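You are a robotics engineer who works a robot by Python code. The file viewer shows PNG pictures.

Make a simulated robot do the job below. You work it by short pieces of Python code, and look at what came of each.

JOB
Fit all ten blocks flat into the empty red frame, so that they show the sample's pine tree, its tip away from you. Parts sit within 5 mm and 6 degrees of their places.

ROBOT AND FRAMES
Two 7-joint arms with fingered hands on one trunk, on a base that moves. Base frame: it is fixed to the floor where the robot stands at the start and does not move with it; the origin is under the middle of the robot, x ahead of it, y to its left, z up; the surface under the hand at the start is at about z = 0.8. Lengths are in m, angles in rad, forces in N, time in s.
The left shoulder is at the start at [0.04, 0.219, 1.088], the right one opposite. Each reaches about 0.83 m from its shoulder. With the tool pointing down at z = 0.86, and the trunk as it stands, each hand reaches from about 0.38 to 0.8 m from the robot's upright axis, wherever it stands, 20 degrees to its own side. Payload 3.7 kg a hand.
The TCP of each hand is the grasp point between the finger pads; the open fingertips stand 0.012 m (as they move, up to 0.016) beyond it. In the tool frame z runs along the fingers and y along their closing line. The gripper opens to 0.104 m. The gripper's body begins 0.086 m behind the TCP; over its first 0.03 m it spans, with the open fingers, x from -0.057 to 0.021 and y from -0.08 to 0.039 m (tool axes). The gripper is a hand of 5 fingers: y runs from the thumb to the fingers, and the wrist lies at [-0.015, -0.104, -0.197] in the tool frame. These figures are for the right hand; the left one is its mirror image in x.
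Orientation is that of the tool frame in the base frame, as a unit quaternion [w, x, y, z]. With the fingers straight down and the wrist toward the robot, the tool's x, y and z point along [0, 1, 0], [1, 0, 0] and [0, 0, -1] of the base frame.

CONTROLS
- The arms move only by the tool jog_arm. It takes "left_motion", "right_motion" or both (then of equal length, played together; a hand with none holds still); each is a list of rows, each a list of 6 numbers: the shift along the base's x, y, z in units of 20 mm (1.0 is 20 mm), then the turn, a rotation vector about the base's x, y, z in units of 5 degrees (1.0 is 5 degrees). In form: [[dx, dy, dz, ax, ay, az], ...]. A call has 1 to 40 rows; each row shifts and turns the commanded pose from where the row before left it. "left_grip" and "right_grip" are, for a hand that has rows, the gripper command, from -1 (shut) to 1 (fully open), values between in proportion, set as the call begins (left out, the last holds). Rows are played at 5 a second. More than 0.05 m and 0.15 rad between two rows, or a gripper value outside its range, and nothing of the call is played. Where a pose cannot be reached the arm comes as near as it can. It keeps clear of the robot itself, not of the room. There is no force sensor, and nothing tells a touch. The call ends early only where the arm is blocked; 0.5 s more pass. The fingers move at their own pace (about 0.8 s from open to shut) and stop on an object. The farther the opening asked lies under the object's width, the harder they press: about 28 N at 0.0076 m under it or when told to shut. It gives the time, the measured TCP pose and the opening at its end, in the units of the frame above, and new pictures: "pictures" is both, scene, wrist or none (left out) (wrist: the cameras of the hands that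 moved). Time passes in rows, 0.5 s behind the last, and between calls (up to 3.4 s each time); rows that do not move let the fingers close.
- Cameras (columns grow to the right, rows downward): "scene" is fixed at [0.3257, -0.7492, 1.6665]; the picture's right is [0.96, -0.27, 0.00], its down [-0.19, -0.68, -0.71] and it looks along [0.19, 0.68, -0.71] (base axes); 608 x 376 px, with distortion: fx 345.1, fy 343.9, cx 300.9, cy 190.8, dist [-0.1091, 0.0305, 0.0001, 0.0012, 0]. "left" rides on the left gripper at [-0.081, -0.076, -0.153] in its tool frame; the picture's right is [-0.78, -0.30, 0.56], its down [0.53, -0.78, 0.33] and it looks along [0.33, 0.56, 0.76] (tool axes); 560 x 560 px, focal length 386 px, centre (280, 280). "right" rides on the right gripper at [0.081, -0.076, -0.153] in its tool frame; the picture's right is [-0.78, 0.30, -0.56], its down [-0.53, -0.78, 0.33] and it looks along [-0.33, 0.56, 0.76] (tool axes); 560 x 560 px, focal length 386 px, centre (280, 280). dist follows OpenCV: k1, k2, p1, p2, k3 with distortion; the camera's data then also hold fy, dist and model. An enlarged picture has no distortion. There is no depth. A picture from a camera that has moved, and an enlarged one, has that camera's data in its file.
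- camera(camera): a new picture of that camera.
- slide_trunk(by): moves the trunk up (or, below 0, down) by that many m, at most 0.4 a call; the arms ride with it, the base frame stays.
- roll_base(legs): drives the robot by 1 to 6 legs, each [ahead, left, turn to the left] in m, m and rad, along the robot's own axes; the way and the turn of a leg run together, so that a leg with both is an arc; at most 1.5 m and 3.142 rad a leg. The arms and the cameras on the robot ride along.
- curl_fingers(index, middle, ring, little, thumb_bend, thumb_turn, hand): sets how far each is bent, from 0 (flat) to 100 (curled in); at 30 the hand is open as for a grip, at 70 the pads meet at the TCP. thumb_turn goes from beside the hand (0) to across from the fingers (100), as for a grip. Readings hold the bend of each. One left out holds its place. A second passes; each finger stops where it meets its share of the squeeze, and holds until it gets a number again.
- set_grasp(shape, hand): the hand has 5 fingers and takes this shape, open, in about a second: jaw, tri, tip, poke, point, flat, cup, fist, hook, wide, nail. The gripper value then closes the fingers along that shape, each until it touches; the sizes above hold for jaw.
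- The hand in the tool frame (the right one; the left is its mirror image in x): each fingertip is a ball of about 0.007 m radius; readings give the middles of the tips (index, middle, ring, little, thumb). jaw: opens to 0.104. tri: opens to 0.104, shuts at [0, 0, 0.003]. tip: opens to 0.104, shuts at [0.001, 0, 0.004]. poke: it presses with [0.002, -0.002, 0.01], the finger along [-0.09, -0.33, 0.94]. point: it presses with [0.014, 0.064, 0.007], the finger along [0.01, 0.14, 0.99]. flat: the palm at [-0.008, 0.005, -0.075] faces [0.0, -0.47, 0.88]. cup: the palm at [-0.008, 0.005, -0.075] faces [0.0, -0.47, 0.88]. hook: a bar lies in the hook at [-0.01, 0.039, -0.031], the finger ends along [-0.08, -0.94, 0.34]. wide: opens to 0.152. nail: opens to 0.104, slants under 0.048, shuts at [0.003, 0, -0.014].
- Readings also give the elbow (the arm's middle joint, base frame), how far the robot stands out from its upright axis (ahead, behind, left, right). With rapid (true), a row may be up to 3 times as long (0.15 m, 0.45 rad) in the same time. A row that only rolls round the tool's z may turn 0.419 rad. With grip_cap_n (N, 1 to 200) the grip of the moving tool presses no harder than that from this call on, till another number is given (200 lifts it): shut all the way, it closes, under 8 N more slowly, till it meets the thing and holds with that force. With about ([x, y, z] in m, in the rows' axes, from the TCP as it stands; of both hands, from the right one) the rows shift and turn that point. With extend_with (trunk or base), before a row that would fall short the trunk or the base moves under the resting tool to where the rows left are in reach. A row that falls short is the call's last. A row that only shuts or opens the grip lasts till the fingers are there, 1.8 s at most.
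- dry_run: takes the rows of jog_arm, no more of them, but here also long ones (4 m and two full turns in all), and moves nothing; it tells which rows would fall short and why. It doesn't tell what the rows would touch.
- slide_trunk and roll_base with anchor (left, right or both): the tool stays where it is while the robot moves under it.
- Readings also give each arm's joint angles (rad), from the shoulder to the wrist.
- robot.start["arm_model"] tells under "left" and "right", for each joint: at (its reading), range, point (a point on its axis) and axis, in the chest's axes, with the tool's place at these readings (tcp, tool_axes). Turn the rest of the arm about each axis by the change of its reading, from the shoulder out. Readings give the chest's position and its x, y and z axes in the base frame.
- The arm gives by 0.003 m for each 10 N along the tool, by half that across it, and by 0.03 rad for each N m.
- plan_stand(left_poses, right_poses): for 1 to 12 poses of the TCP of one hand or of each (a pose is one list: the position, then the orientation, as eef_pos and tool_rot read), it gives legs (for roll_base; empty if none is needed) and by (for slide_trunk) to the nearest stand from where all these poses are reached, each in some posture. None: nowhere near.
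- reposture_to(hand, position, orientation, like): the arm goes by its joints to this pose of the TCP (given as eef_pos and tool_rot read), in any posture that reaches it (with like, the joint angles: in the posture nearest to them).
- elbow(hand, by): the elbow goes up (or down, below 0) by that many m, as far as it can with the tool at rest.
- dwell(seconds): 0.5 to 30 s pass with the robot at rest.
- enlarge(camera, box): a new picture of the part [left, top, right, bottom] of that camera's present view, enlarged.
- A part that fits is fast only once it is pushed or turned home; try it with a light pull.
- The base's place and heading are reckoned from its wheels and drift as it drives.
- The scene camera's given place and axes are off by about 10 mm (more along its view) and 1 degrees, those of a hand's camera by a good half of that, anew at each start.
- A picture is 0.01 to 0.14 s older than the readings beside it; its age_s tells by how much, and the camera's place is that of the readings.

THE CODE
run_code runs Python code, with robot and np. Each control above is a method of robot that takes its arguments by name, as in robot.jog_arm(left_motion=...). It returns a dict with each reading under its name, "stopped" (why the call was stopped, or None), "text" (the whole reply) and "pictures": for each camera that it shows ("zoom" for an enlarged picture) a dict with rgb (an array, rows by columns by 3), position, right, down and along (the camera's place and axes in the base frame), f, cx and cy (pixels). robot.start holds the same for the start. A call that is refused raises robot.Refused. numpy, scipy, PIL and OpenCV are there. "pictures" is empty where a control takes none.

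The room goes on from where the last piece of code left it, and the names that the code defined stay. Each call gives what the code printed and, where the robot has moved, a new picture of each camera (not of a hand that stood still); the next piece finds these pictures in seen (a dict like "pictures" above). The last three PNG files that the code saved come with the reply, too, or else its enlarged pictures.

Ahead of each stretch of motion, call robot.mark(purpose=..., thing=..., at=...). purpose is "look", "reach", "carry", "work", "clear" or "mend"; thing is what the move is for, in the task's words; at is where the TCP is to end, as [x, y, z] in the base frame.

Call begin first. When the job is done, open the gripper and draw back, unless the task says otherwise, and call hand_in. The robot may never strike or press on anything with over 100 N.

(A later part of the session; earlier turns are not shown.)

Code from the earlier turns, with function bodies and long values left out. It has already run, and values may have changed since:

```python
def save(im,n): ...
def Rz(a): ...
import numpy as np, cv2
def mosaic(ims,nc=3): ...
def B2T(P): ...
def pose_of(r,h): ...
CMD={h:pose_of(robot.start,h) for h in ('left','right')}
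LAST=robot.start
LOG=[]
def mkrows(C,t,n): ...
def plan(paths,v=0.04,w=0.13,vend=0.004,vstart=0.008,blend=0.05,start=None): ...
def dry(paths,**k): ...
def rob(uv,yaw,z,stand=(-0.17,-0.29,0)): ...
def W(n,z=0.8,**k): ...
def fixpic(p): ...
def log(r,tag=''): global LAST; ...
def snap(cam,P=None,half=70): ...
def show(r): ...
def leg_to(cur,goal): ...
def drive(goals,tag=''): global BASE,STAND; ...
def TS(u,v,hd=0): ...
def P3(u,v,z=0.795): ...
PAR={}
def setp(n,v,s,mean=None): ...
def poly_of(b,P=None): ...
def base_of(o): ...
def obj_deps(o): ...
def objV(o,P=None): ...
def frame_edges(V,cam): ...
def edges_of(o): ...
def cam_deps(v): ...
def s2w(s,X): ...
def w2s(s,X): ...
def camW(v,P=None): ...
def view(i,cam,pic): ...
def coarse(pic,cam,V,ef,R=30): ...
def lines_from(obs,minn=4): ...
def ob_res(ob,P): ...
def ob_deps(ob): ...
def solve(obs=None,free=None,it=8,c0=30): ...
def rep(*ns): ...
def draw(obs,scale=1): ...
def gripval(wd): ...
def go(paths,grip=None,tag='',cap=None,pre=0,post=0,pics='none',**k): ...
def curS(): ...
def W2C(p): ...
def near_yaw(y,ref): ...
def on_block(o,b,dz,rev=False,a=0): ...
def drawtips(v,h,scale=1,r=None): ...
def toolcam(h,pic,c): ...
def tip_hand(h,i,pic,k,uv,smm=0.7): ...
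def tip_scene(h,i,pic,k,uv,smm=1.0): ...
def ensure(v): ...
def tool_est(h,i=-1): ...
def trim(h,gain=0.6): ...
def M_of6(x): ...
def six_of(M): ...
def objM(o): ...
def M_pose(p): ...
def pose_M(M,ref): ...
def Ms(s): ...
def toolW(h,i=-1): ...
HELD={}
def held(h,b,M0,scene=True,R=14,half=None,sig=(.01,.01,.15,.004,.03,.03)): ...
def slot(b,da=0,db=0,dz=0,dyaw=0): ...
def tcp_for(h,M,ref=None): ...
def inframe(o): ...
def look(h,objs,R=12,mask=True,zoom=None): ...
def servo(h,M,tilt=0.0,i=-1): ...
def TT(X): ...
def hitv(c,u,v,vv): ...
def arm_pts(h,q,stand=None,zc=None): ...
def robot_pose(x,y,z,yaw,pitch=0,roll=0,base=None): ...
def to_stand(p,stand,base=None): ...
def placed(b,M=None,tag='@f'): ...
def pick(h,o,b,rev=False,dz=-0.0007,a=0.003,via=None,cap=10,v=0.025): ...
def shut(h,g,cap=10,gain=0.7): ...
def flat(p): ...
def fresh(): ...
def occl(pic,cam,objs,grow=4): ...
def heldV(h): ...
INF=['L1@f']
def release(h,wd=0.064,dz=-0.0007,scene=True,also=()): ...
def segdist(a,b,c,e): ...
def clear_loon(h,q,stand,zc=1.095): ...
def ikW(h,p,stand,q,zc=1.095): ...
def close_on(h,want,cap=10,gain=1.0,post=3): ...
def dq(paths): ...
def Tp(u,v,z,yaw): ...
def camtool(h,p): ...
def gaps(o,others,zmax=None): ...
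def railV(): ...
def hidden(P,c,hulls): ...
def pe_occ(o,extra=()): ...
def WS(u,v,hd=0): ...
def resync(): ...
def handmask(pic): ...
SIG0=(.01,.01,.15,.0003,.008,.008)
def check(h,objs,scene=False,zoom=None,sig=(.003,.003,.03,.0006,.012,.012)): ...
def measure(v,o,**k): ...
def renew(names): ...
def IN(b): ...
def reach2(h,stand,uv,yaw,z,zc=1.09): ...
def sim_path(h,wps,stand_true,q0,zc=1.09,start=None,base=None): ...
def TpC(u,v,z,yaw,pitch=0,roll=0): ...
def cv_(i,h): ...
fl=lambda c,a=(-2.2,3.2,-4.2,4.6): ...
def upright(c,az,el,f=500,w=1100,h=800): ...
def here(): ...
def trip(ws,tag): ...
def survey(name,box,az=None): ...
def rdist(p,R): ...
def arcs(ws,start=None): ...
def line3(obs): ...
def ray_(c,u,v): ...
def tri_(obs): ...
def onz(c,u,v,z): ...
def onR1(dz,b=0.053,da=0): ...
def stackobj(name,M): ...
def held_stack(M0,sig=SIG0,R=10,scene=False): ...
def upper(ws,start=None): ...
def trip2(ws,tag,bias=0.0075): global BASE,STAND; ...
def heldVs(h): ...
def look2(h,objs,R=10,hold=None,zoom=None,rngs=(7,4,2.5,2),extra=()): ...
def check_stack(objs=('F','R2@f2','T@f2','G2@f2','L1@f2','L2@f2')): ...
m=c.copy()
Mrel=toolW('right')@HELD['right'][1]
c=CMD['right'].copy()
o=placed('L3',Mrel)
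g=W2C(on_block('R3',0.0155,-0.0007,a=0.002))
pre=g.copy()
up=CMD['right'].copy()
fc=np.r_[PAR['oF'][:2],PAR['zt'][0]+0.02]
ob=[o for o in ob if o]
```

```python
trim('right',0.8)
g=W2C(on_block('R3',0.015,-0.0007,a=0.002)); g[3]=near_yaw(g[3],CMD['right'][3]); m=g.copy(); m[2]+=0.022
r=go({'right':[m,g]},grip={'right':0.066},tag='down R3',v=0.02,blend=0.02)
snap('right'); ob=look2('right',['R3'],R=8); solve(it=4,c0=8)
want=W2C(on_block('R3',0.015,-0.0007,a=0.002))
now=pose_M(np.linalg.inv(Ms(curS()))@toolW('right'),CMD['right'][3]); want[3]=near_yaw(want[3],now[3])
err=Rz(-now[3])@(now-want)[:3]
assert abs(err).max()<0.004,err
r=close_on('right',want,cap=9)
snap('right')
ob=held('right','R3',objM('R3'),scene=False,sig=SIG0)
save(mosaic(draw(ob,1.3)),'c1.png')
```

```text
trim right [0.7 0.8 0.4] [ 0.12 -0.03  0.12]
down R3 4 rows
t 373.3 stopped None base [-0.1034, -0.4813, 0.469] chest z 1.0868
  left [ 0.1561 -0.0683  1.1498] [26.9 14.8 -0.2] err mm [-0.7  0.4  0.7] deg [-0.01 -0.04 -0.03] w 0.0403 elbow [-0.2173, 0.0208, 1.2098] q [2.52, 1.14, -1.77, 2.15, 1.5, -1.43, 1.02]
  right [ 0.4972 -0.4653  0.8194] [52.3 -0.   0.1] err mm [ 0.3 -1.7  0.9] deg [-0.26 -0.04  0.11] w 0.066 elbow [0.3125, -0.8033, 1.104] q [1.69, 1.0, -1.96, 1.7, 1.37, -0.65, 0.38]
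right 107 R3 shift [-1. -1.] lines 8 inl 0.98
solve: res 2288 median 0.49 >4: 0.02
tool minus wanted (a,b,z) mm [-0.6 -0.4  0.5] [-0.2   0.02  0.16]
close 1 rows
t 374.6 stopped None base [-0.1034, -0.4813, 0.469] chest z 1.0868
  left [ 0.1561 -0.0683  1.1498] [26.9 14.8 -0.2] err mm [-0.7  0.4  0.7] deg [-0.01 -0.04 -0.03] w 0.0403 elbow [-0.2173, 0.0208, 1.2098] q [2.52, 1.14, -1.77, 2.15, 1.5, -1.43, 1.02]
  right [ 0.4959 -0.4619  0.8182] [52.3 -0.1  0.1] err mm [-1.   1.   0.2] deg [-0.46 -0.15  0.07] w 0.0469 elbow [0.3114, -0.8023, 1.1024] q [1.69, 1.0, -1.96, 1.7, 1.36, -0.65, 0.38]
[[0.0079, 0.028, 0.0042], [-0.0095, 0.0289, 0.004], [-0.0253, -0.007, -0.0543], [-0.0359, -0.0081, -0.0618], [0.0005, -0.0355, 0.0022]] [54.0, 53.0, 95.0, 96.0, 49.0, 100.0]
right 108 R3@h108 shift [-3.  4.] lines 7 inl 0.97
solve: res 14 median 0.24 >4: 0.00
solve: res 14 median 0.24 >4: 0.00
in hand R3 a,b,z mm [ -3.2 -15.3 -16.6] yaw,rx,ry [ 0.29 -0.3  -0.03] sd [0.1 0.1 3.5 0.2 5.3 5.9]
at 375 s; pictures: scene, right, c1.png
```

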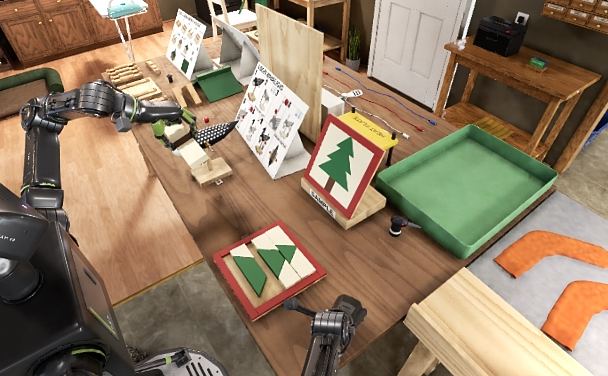

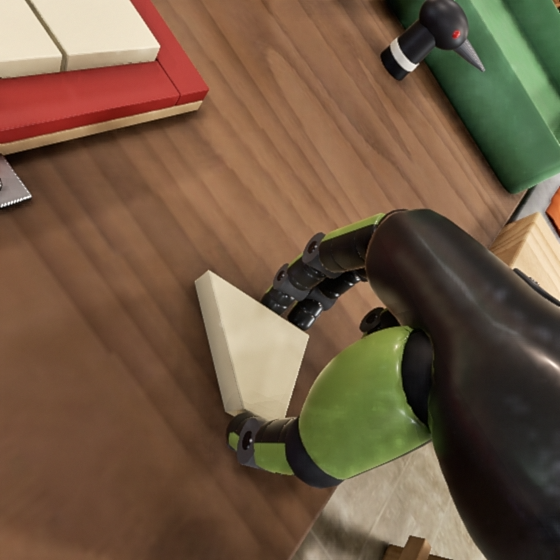

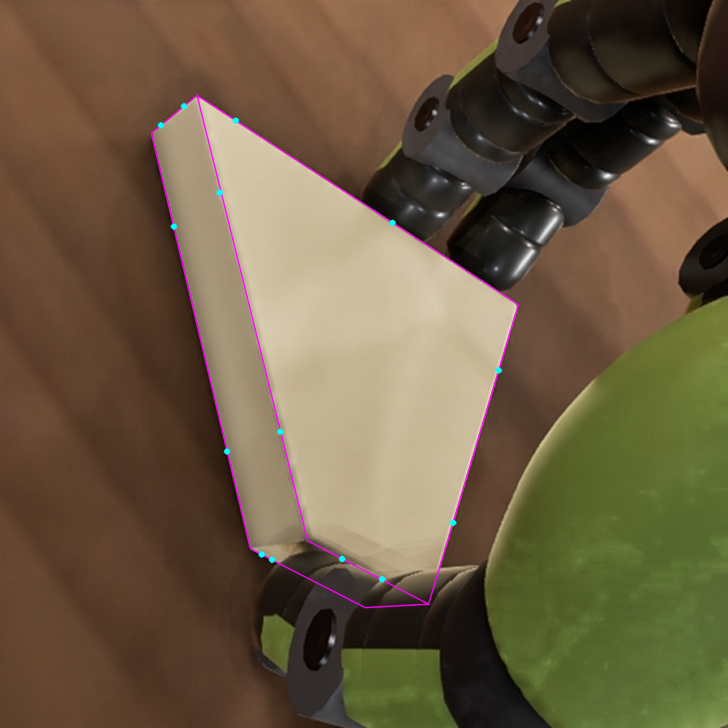

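```python
t=tcp_for('right',slot('R3',-0.0222,-0.0005,0.025)); t[4:]=0
up=CMD['right'].copy(); up[2]+=0.05; up[:2]+=0.08*(t-up)[:2]
ab=t.copy(); ab[2]+=0.018
print(dq({'right':[up,ab,t]}))
tf=tcp_for('right',slot('R3',-0.0222,-0.0005,0))
robot.mark(purpose='carry',thing='cream block of the third row, right, into the frame',at=[float(x) for x in tf[:3]])
r=go({'right':[up,ab,t]},tag='over R3 place',v=0.03,blend=0.02)
snap('right')
ob=look2('right',['F','G3@f','R2@f3','G2@f4','L3@f'],hold='right',R=6); ob=[o for o in ob if o]
solve(it=5,c0=8)
ob+=held('right','R3',toolW('right')@HELD['right'][1],scene=False,sig=(.003,.003,.03,.0006,.012,.012),R=10)
for k in INF: inframe(k)
inframe(HELD['right'][2]); gaps(HELD['right'][2],INF); print('tool err',((tool_est('right')-CMD['right'])*1000).round(1))
save(mosaic(draw(ob,1.4)),'c1.png')
```

```text
every row is in reach right 
over R3 place 11 rows
t 377.8 stopped None base [-0.1034, -0.4813, 0.469] chest z 1.0862
  left [ 0.1559 -0.067   1.1502] [26.9 14.8 -0.2] err mm [-0.9  1.7  1.1] deg [-0.01 -0.04 -0.03] w 0.0403 elbow [-0.2191, 0.0239, 1.2065] q [2.52, 1.14, -1.77, 2.15, 1.5, -1.43, 1.01]
  right [ 0.3299 -0.3502  0.8522] [26.  -0.1 -0.1] err mm [-0.5 -1.8  0.3] deg [-0.01 -0.1  -0.06] w 0.0437 elbow [0.3441, -0.6771, 1.1291] q [1.74, 0.58, -1.89, 2.13, 0.91, -1.35, 1.72]
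right 109 F shift [ 0. -1.] lines 6 inl 0.98
right 109 G3@f shift [-1. -1.] lines 5 inl 0.99
right 109 R2@f3 shift [-1. -2.] lines 3 inl 1.00
right 109 G2@f4 shift [4. 2.] lines 5 inl 0.89
right 109 L3@f shift [3. 1.] lines 2 inl 1.00
solve: res 2344 median 0.49 >4: 0.03
right 109 R3@h109 shift [ 3. -7.] lines 7 inl 0.96
solve: res 14 median 0.34 >4: 0.00
solve: res 14 median 0.34 >4: 0.00
in hand R3 a,b,z mm [ -2.3 -14.9 -15.9] yaw,rx,ry [0.   0.02 0.34] sd [0.1 0.1 4.5 0.2 6.8 7.5]
L1@f3 off centred place: da 2.0 db 0.4 dz 0.0 mm, yaw -0.10, tilt 0.00 0.00
L2@f4 off centred place: da 1.5 db -1.1 dz 0.0 mm, yaw -0.18, tilt 0.00 0.00
T@f3 off centred place: da 1.5 db 0.9 dz 0.0 mm, yaw 0.01, tilt 0.00 0.00
R2@f3 off centred place: da -0.2 db -0.8 dz 0.0 mm, yaw -0.42, tilt 0.00 0.00
G2@f4 off centred place: da -1.4 db 1.5 dz 0.0 mm, yaw 0.22, tilt 0.00 0.00
G3@f off centred place: da -24.3 db -0.7 dz 0.0 mm, yaw 0.03, tilt 0.00 0.00
R1@f off centred place: da 1.8 db -1.0 dz 0.0 mm, yaw 0.05, tilt 0.00 0.00
L3@f off centred place: da -22.2 db -0.3 dz 0.0 mm, yaw -0.13, tilt 0.00 0.00
R3@h109 off centred place: da -21.5 db -1.0 dz 26.9 mm, yaw -0.40, tilt 0.03 0.32
gaps R3@h109 {'G3@f': 2.3, 'right': 0.6}
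tool err [-0.1 -1.5  0.6 -0.7 -0.1 -0.2]
at 378 s; pictures: scene, right, c1.png
```

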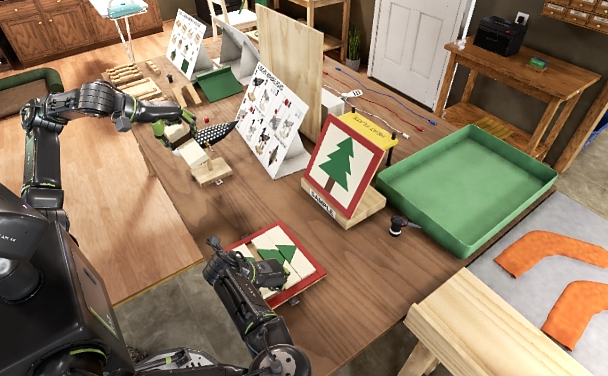

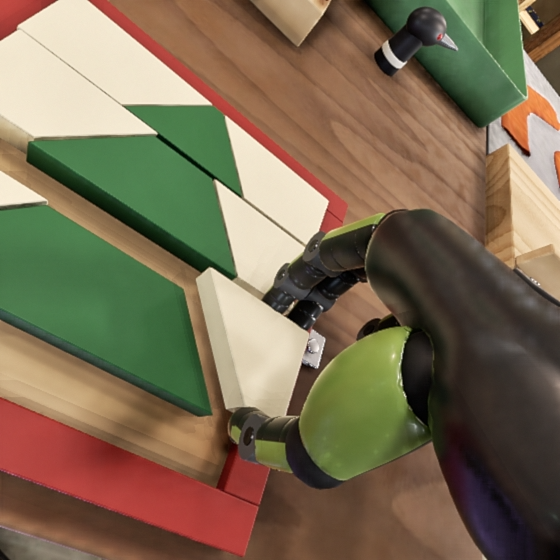

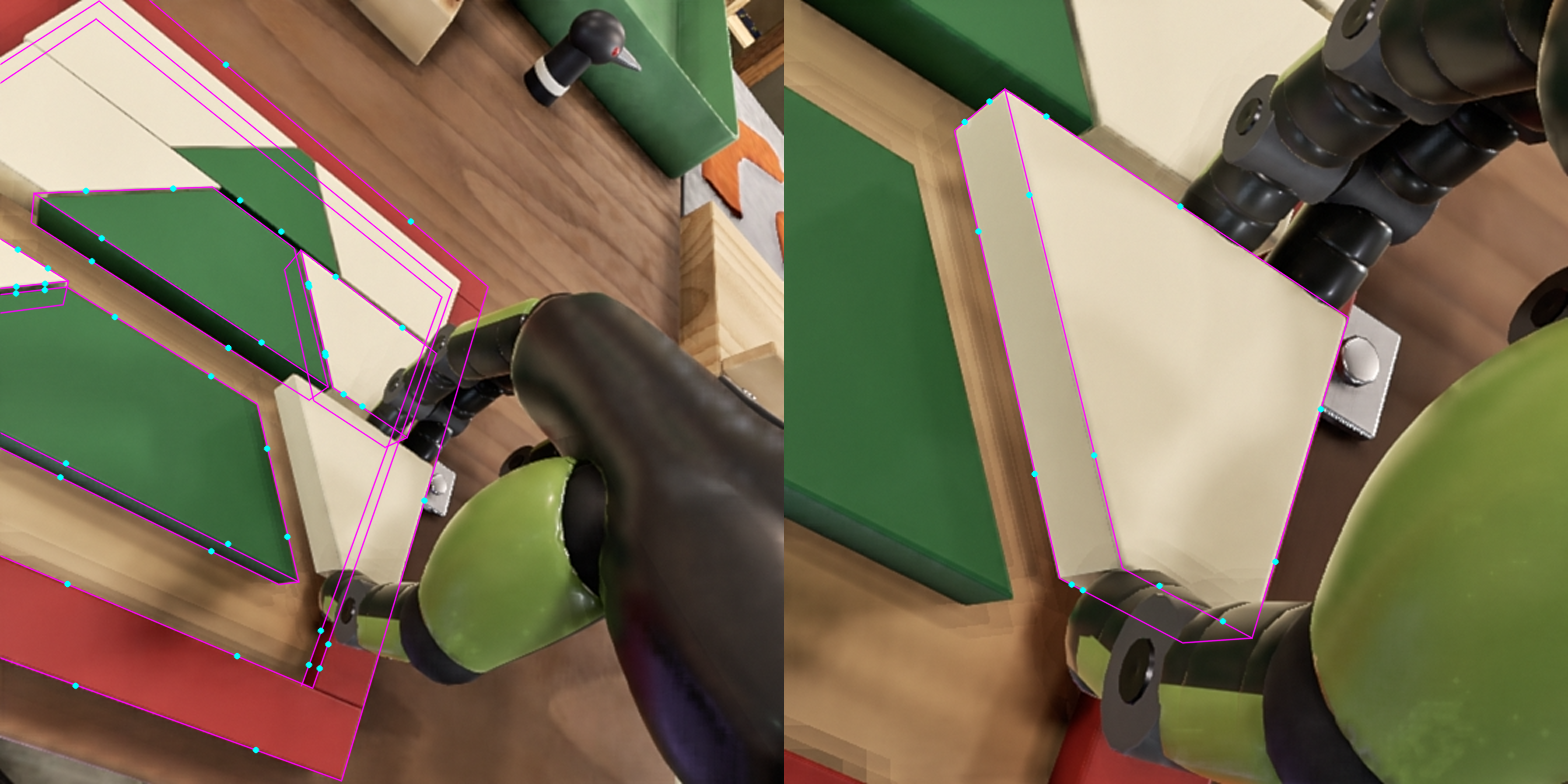

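```python
G_R3=HELD['right']
c=servo('right',slot('R3',-0.0222,-0.0002,0.0006)); print((c-CMD['right'])*1000)
m=c.copy(); m[2]+=0.02
r=go({'right':[m,c]},tag='lower R3',v=0.008,blend=0.003)
snap('right')
ob=look2('right',['F','G3@f','R2@f3','L3@f'],hold='right',R=6); ob=[o for o in ob if o]
solve(it=5,c0=8)
n='R3@h%d'%(len(LOG)-1); setp('o'+n,six_of(toolW('right')@HELD['right'][1]),SIG0)
inframe('G3@f'); inframe(n); gaps(n,INF); print('tool err',((tool_est('right')-CMD['right'])*1000).round(1))
ob+=look2('right',[n],zoom=(w2s(curS(),objV(n).mean(0)),110),R=2,rngs=(3,2.5))
save(mosaic(draw(ob,1.4)),'c1.png')
```

```text
[ -0.96427182   0.4582777  -26.30193664   6.95873574  -0.
   0.        ]
lower R3 4 rows
t 379.0 stopped None base [-0.1034, -0.4813, 0.469] chest z 1.0862
  left [ 0.1558 -0.0671  1.1502] [26.9 14.8 -0.2] err mm [-1.   1.6  1.1] deg [-0.01 -0.04 -0.03] w 0.0403 elbow [-0.2191, 0.0239, 1.2065] q [2.52, 1.14, -1.77, 2.15, 1.5, -1.43, 1.01]
  right [ 0.33   -0.3499  0.8265] [26.5 -0.   0. ] err mm [ 0.6 -1.9  0.9] deg [ 0.1 -0.   0. ] w 0.0437 elbow [0.346, -0.6694, 1.1136] q [1.68, 0.57, -1.92, 2.12, 0.83, -1.33, 1.74]
right 110 F shift [-1. -1.] lines 6 inl 0.97
right 110 G3@f shift [-6. -4.] lines 4 inl 1.00
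right 110 R2@f3 shift [-1. -1.] lines 4 inl 0.98
right 110 L3@f shift [0. 1.] lines 2 inl 1.00
solve: res 2390 median 0.49 >4: 0.03
G3@f off centred place: da -24.3 db -0.6 dz 0.0 mm, yaw 0.05, tilt 0.00 0.00
R3@h110 off centred place: da -21.9 db -0.7 dz 0.8 mm, yaw 0.03, tilt -0.06 0.31
gaps R3@h110 {'G3@f': 1.9, 'right': 1.1}
tool err [ 0.8 -1.5  0.7  0.7 -0.3 -0.3]
right 110 R3@h110 shift [0. 0.] lines 4 inl 0.92
at 379 s; pictures: scene, right, c1.png
```

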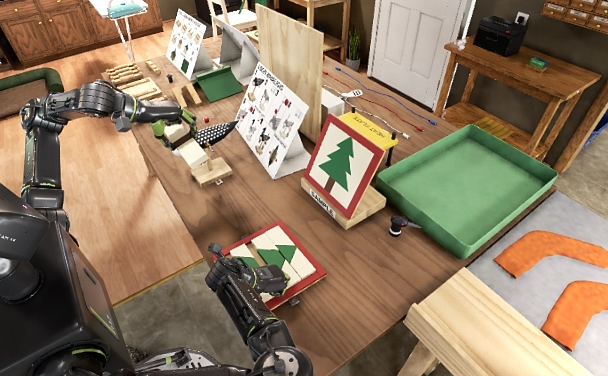

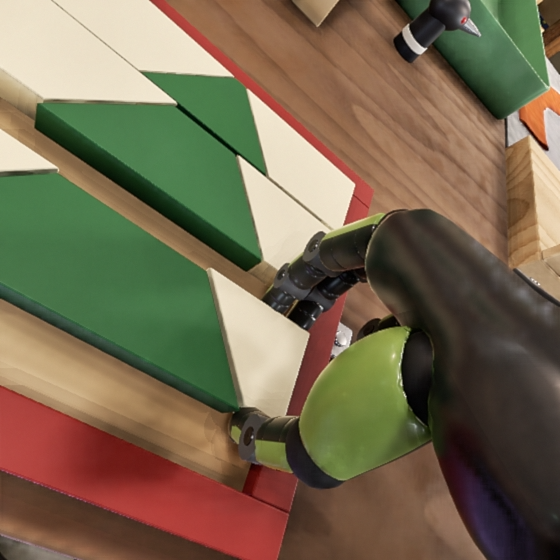

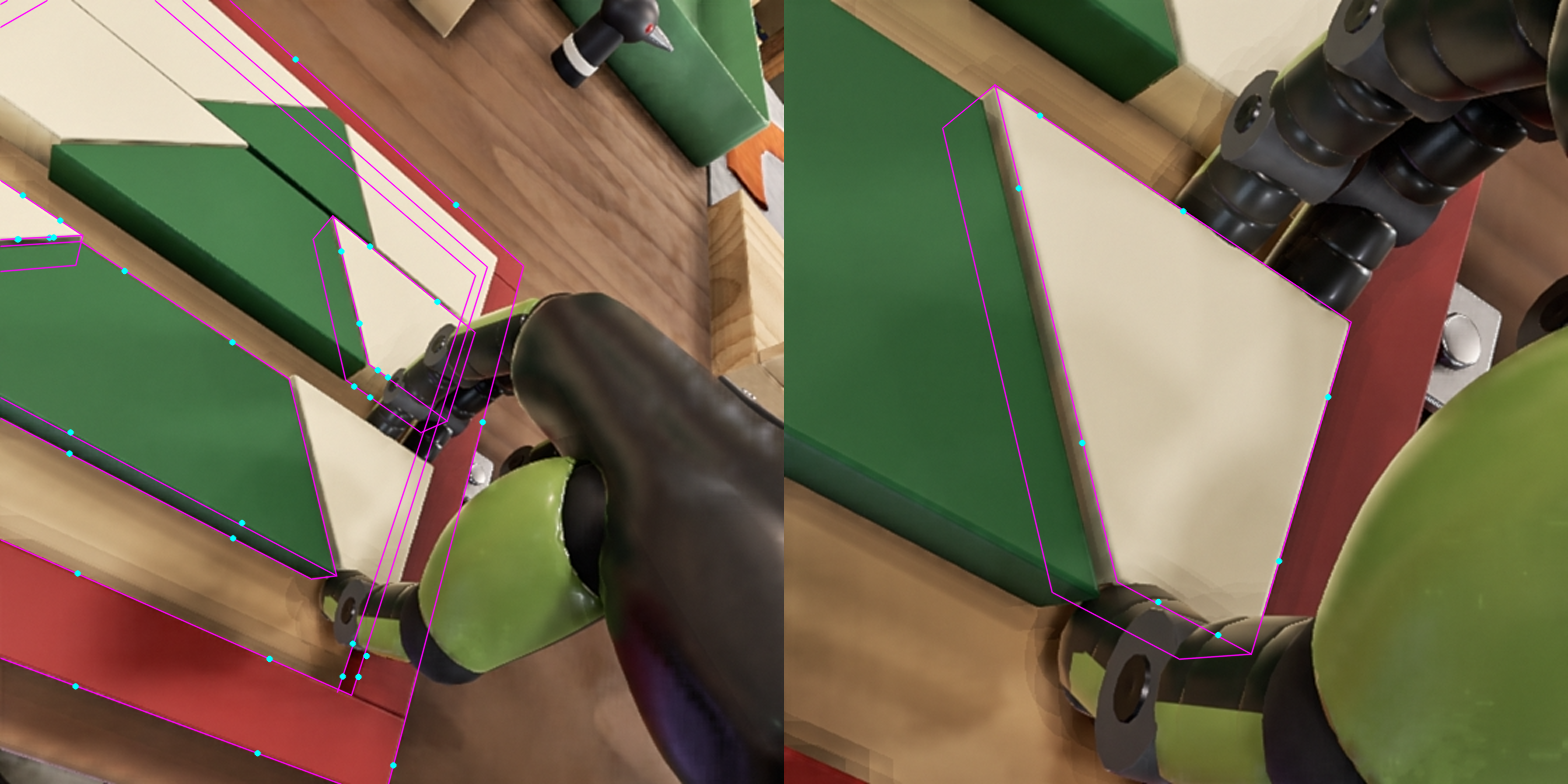

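```python
Mrel=toolW('right')@HELD['right'][1]
c=CMD['right'].copy(); c[2]-=0.0008
rest=TpC(0.27,-0.62,0.95,15); rest[3]=near_yaw(rest[3],c[3])
robot.mark(purpose='clear',thing='cream block of the third row, right',at=[float(x) for x in rest[:3]])
r=go({'right':[c]},grip={'right':0.056},post=1,tag='release R3'); HELD.pop('right')
o=placed('R3',Mrel); INF.append(o)
snap('right'); ob=look2('right',['F',o,'G3@f'],R=6); solve(it=5,c0=8); inframe(o); gaps(o,INF)
snap('left'); ob+=held('left','S',toolW('left')@HELD['left'][1],scene=False,sig=SIG0)
save(mosaic(draw(ob,1.4)),'c1.png')
up=CMD['right'].copy(); up[2]+=0.06
t=tcp_for('left',slot('S',-0.028,0.0,0.028)); t[4:]=0
ab=t.copy(); ab[2]+=0.06
print(dq({'right':[up,rest],'left':[ab,t]}))
pl,n=plan({'right':[up,rest],'left':[ab,t]},v=0.03,blend=0.03)
for a_,b_ in zip(pl['left'][1],pl['right'][1]): print(B2T(s2w(curS(),a_[:3]))[:2].round(3),a_[2].round(3),B2T(s2w(curS(),b_[:3]))[:2].round(3),b_[2].round(3))
```

```text
release R3 1 rows
t 380.5 stopped None base [-0.1034, -0.4813, 0.469] chest z 1.0866
  left [ 0.1553 -0.0679  1.1499] [26.9 14.9 -0.1] err mm [-1.5  0.8  0.8] deg [-0.02  0.05  0.03] w 0.0403 elbow [-0.2155, 0.0206, 1.2037] q [2.52, 1.14, -1.77, 2.15, 1.5, -1.43, 1.01]
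  right [ 0.3286 -0.3495  0.826 ] [26.5  0.1 -0.1] err mm [-0.8 -1.5  1.2] deg [ 0.1   0.06 -0.1 ] w 0.0559 elbow [0.3453, -0.6704, 1.1105] q [1.68, 0.57, -1.92, 2.12, 0.83, -1.33, 1.74]
right 111 F shift [-4. -1.] lines 5 inl 0.98
right 111 R3@f shift [-4.  0.] lines 5 inl 0.97
right 111 G3@f shift [-1.  1.] lines 4 inl 0.96
solve: res 2426 median 0.49 >4: 0.03
R3@f off centred place: da -21.9 db -0.0 dz 0.0 mm, yaw -0.07, tilt 0.00 0.00
gaps R3@f {'G3@f': 1.3, 'right': 1.7}
left 111 S@h111 shift [-1.  3.] lines 6 inl 0.96
solve: res 12 median 0.22 >4: 0.00
solve: res 12 median 0.22 >4: 0.00
in hand S a,b,z mm [ -2.4   0.2 -16.5] yaw,rx,ry [ 0.13 -0.75  0.31] sd [0.1 0.1 1.3 0.2 2.  6. ]
every row is in reach left 
[ 0.21  -0.049] 1.149 [ 0.24  -0.376] 0.825
[ 0.209 -0.059] 1.139 [ 0.24  -0.376] 0.835
[ 0.207 -0.078] 1.121 [ 0.24  -0.376] 0.853
[ 0.205 -0.099] 1.101 [ 0.24 -0.38] 0.875
[ 0.203 -0.12 ] 1.081 [ 0.242 -0.398] 0.89
[ 0.2   -0.141] 1.06 [ 0.245 -0.421] 0.897
[ 0.198 -0.162] 1.04 [ 0.248 -0.444] 0.903
[ 0.196 -0.184] 1.02 [ 0.251 -0.466] 0.909
[ 0.194 -0.205] 0.999 [ 0.254 -0.489] 0.915
[ 0.192 -0.226] 0.979 [ 0.257 -0.512] 0.921
[ 0.19  -0.247] 0.959 [ 0.259 -0.535] 0.927
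[ 0.187 -0.268] 0.938 [ 0.262 -0.558] 0.933
[ 0.186 -0.286] 0.916 [ 0.265 -0.577] 0.939
[ 0.185 -0.293] 0.893 [ 0.267 -0.593] 0.943
[ 0.185 -0.293] 0.874 [ 0.268 -0.606] 0.946
[ 0.185 -0.293] 0.861 [ 0.269 -0.615] 0.949
[ 0.185 -0.293] 0.855 [ 0.27 -0.62] 0.95
at 381 s; pictures: scene, right, c1.png
```

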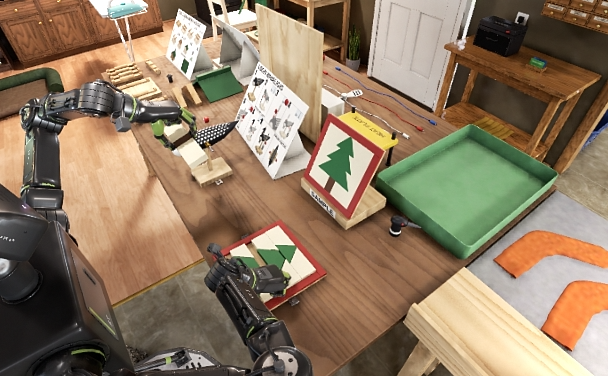

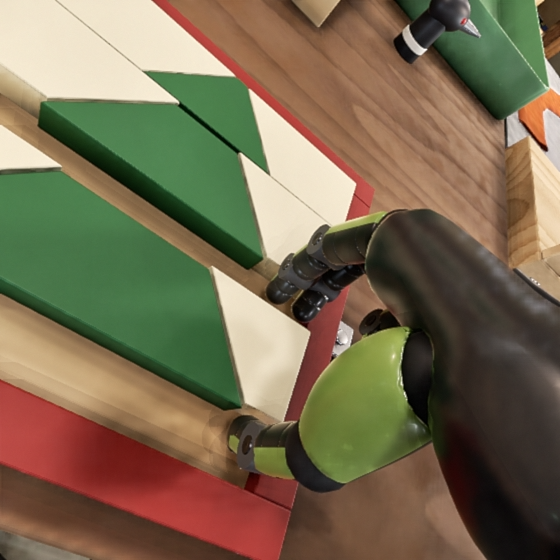

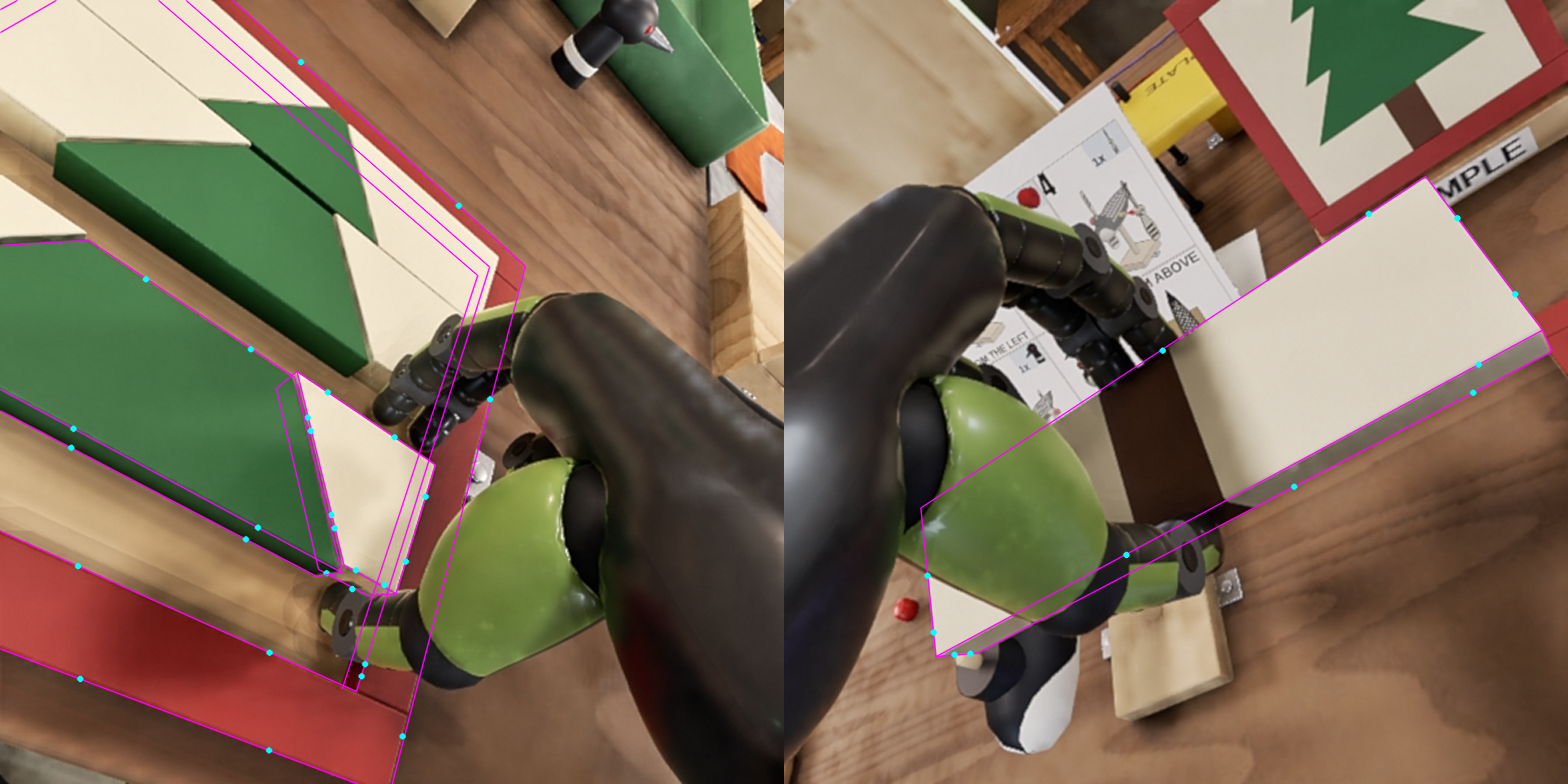

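```python
tf=tcp_for('left',slot('S',0,0,0.013))
robot.mark(purpose='carry',thing='bottom strip block, into the frame',at=[float(x) for x in tf[:3]])
r=go({'right':[up,rest],'left':[ab,t]},v=0.03,blend=0.03,tag='over S place')
snap('left'); snap('right')
renew(['R2'])
ob=look2('left',['F','G3@f','R3@f']+[o for o in INF if base_of(o) in('R2','R1')],hold='left',R=6); ob=[o for o in ob if o]
solve(it=5,c0=8)
ob+=held('left','S',toolW('left')@HELD['left'][1],scene=False,sig=(.003,.003,.03,.0006,.012,.012),R=8)
for k in INF: inframe(k)
inframe(HELD['left'][2]); gaps(HELD['left'][2],INF); print('tool err',((tool_est('left')-CMD['left'])*1000).round(1))
n=HELD['left'][2]
ob+=look2('scene',[n],zoom=(objV(n).mean(0),45),R=3,rngs=(4,3,2.5))
save(mosaic(draw(ob,1.3)),'c1.png')
```

```text
over S place 16 rows
t 385.0 stopped None base [-0.1034, -0.4813, 0.469] chest z 1.0851
  left [ 0.241  -0.2977  0.8535] [26.5  0.1  0.1] err mm [-2.5  0.7 -1.1] deg [0.32 0.1  0.06] w 0.0403 elbow [0.0621, -0.0826, 1.1855] q [1.93, 0.25, -2.02, 2.18, 1.02, -1.33, 2.06]
  right [ 0.4653 -0.5545  0.9512] [41.3  0.3 -0. ] err mm [-0.4 -1.6  1.2] deg [-0.21  0.26 -0.01] w 0.0559 elbow [0.2464, -0.8854, 1.1163] q [1.96, 1.32, -1.81, 1.97, 1.44, -1.07, 0.45]
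left 112 F shift [0. 4.] lines 5 inl 1.00
left 112 G3@f shift [0. 2.] lines 3 inl 1.00
left 112 R3@f shift [1. 3.] lines 3 inl 1.00
left 112 R2@f5 shift [-1.  1.] lines 5 inl 0.80
left 112 R1@f shift [0. 3.] lines 4 inl 1.00
solve: res 2478 median 0.50 >4: 0.03
left 112 S@h112 shift [ 0. -1.] lines 6 inl 0.95
solve: res 12 median 0.20 >4: 0.00
solve: res 12 median 0.20 >4: 0.00
in hand S a,b,z mm [ -2.1   0.1 -16.6] yaw,rx,ry [ 0.27 -0.64  0.18] sd [0.1 0.1 1.1 0.2 2.7 6.9]
L1@f3 off centred place: da 2.0 db 0.4 dz 0.0 mm, yaw -0.11, tilt 0.00 0.00
L2@f4 off centred place: da 1.5 db -1.1 dz 0.0 mm, yaw -0.17, tilt 0.00 0.00
T@f3 off centred place: da 1.5 db 0.9 dz 0.0 mm, yaw 0.00, tilt 0.00 0.00
R2@f5 off centred place: da 2.6 db -0.7 dz 0.0 mm, yaw 0.56, tilt 0.00 0.00
G2@f4 off centred place: da -1.4 db 1.5 dz 0.0 mm, yaw 0.23, tilt 0.00 0.00
G3@f off centred place: da -24.3 db -0.7 dz 0.0 mm, yaw 0.05, tilt 0.00 0.00
R1@f off centred place: da 1.9 db -1.0 dz 0.0 mm, yaw 0.13, tilt 0.00 0.00
L3@f off centred place: da -22.2 db -0.3 dz 0.0 mm, yaw -0.17, tilt 0.00 0.00
R3@f off centred place: da -21.9 db -0.5 dz 0.0 mm, yaw -0.12, tilt 0.00 0.00
S@h112 off centred place: da -29.2 db 0.2 dz 27.3 mm, yaw 0.32, tilt -0.65 0.03
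gaps S@h112 {'G3@f': 4.5, 'L3@f': 7.4, 'R3@f': 6.7, 'near': -27.5, 'left': 1.2, 'right': 1.6}
tool err [-3.   0.2 -0.7  4.6  1.   0.7]
scene 112 S@h112 shift [1. 1.] lines 4 inl 0.95
at 385 s; pictures: scene, right, left
```

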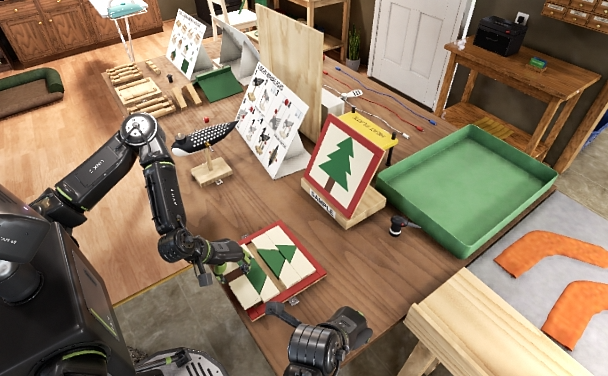

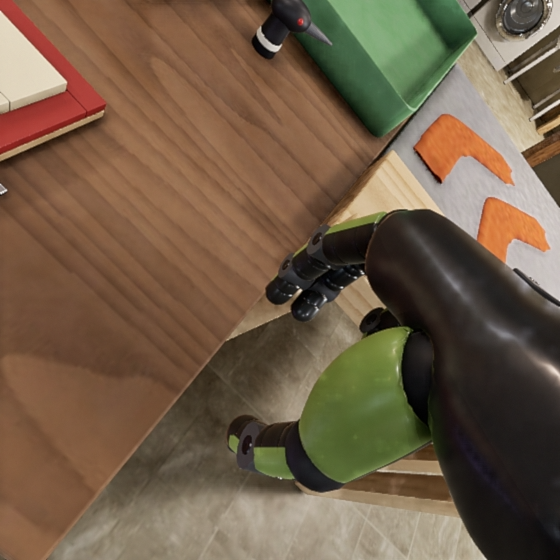

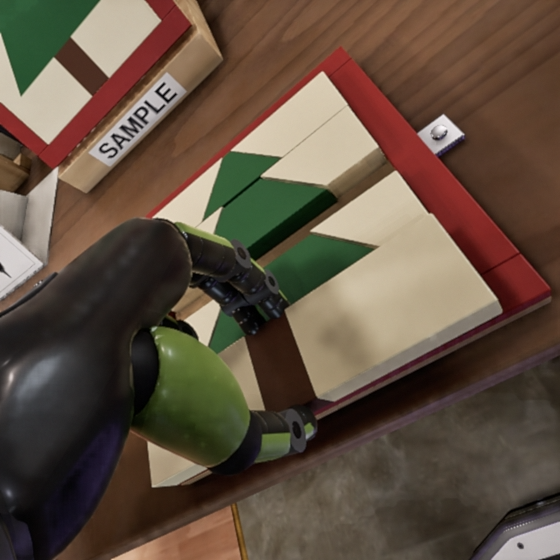

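```python
setp('oS@h112b',PAR['o'+n],(.003,.003,.03,.003,.03,.03))
ob=look2('left',['S@h112b'],R=3,rngs=(3,2.5))+look2('left',['S@h112b'],zoom=(w2s(curS(),objV(n).mean(0)),215),R=3,rngs=(3,2.5))+look2('scene',['S@h112b'],zoom=(objV(n).mean(0),42),R=3,rngs=(4,3,2.5))
solve(ob,free=lambda k:k=='oS@h112b',it=6); inframe('S@h112b'); print(solve.sd['oS@h112b']*1000)
save(draw(ob[-1:],2)[0],'c2.png')
T_=toolW('left'); ft=np.array(LAST['left_fingertips'])
for k in (0,1,4):
    p=T_@np.r_[ft[k],1]; print(k,'tip bottom over floor',round((p[2]-0.007-PAR['zt'][0]-PAR['fd'][3])*1000,1))
```

```text
left 112 S@h112b shift [0. 0.] lines 6 inl 0.96
left 112 S@h112b shift [0. 0.] lines 6 inl 0.94
scene 112 S@h112b shift [1. 1.] lines 4 inl 0.95
solve: res 32 median 0.33 >4: 0.00
S@h112b off centred place: da -29.1 db 0.2 dz 27.0 mm, yaw 0.39, tilt -0.47 0.19
[0.05652615 0.05126643 0.58572226 0.10175351 1.25337288 5.44367805]
0 tip bottom over floor 33.2
1 tip bottom over floor 32.5
4 tip bottom over floor 33.6
at 385 s; pictures: c2.png
```

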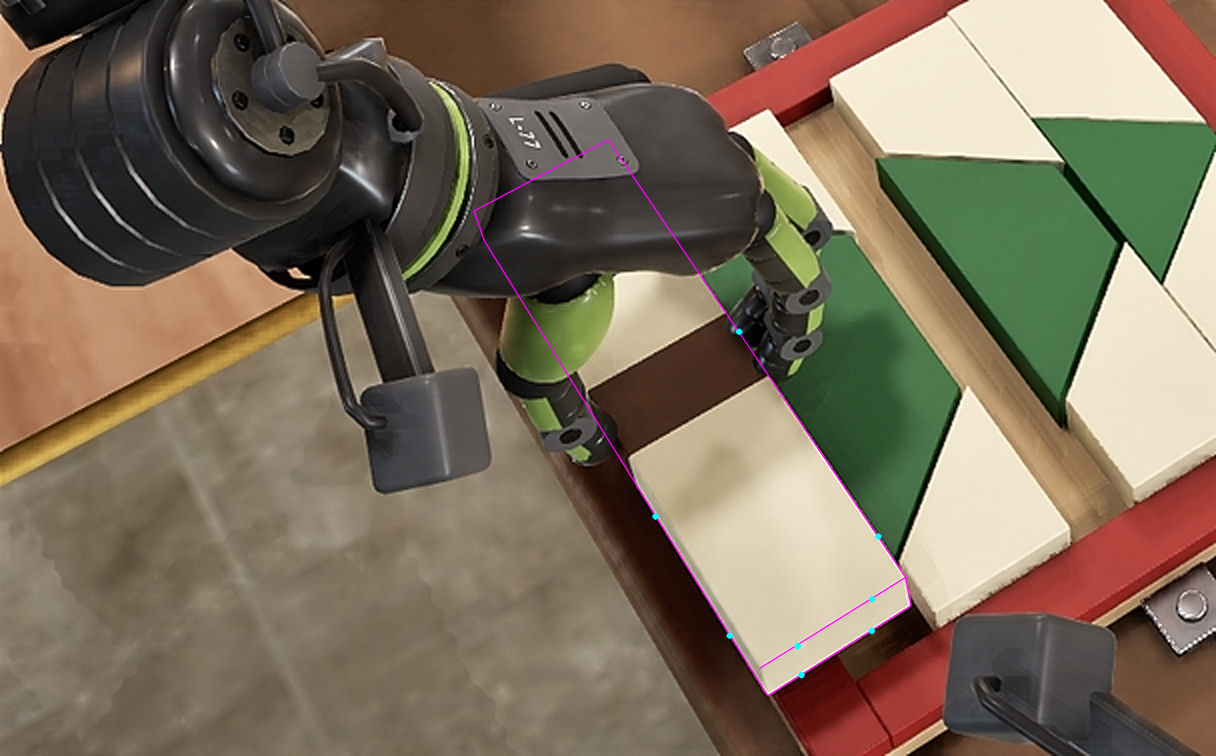

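```python
HELD['left']=('S',np.linalg.inv(toolW('left'))@objM('S@h112b'),'S@h112'); PAR['oS@h112'][:]=PAR['oS@h112b']
G_S=HELD['left'][1].copy()
c=servo('left',slot('S',-0.0275,0.0,0.0130),tilt=0.8); print((c-CMD['left'])*1000)
m=c.copy(); m[2]+=0.006
r=go({'left':[m,c]},tag='lower S',v=0.006,blend=0.003)
def check_S(objs):
    snap('left'); i=len(LOG)-1
    ob=look2('left',objs,hold='left',R=5); ob=[o for o in ob if o]
    solve(it=5,c0=8)
    n='S@h%d'%i; setp('o'+n,six_of(toolW('left')@G_S),(.003,.003,.03,.001,.01,.01)); inframe(n)
    o2=look2('left',[n],R=3,rngs=(3,2.5))+look2('scene',[n],zoom=(objV(n).mean(0),42),R=3,rngs=(4,3,2.5)); o2=[o for o in o2 if o]
    solve(o2,free=lambda k:k=='o'+n,it=6); HELD['left']=('S',np.linalg.inv(toolW('left'))@objM(n),n)
    inframe(n); gaps(n,INF); print('tool err',((tool_est('left')-CMD['left'])*1000).round(1))
    T_=toolW('left'); ft=np.array(LAST['left_fingertips'])
    print('tips over floor',[round(((T_@np.r_[ft[k],1])[2]-0.007-PAR['zt'][0]-PAR['fd'][3])*1000,1) for k in (0,1,4)])
    save(draw(ob+o2[:1],1.6)[0],'d1.png'); save(draw(o2[-1:],2)[0],'d2.png')
check_S(['F','G3@f','R3@f','R1@f'])
```

```text
[  1.52140789   0.42537564 -13.99857949  -6.75124981   2.56198494
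   6.6029834 ]
lower S 3 rows
t 385.9 stopped None base [-0.1034, -0.4813, 0.469] chest z 1.0851
  left [ 0.2442 -0.2969  0.8401] [26.   0.3  0.6] err mm [-0.8  1.  -0.5] deg [0.19 0.16 0.22] w 0.0403 elbow [0.0691, -0.0796, 1.1792] q [1.9, 0.23, -2.05, 2.17, 0.98, -1.33, 2.07]
  right [ 0.4655 -0.5545  0.9511] [41.3  0.3 -0. ] err mm [-0.2 -1.6  1.1] deg [-0.21  0.26 -0.01] w 0.0559 elbow [0.2464, -0.8854, 1.1163] q [1.96, 1.32, -1.81, 1.97, 1.44, -1.07, 0.45]
left 113 F shift [ 2. -1.] lines 5 inl 0.99
left 113 G3@f shift [ 1. -3.] lines 3 inl 1.00
left 113 R3@f shift [ 2. -1.] lines 3 inl 1.00
left 113 R1@f shift [ 1. -1.] lines 5 inl 1.00
solve: res 2562 median 0.48 >4: 0.03
S@h113 off centred place: da -27.3 db -0.7 dz 13.4 mm, yaw 0.11, tilt 0.07 -0.08
left 113 S@h113 shift [0. 0.] lines 6 inl 0.97
scene 113 S@h113 shift [ 0. -1.] lines 4 inl 0.95
solve: res 20 median 0.35 >4: 0.00
S@h113 off centred place: da -27.4 db -0.7 dz 13.7 mm, yaw 0.06, tilt -0.08 0.03
gaps S@h113 {'G3@f': 3.1, 'L3@f': 5.3, 'R3@f': 5.4, 'near': -25.3, 'left': 2.1, 'right': 0.8}
tool err [-1.  -0.2 -0.   3.5  2.5  3.2]
tips over floor [np.float64(19.6), np.float64(19.1), np.float64(19.8)]
at 386 s; pictures: scene, left, d1.png, d2.png
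```

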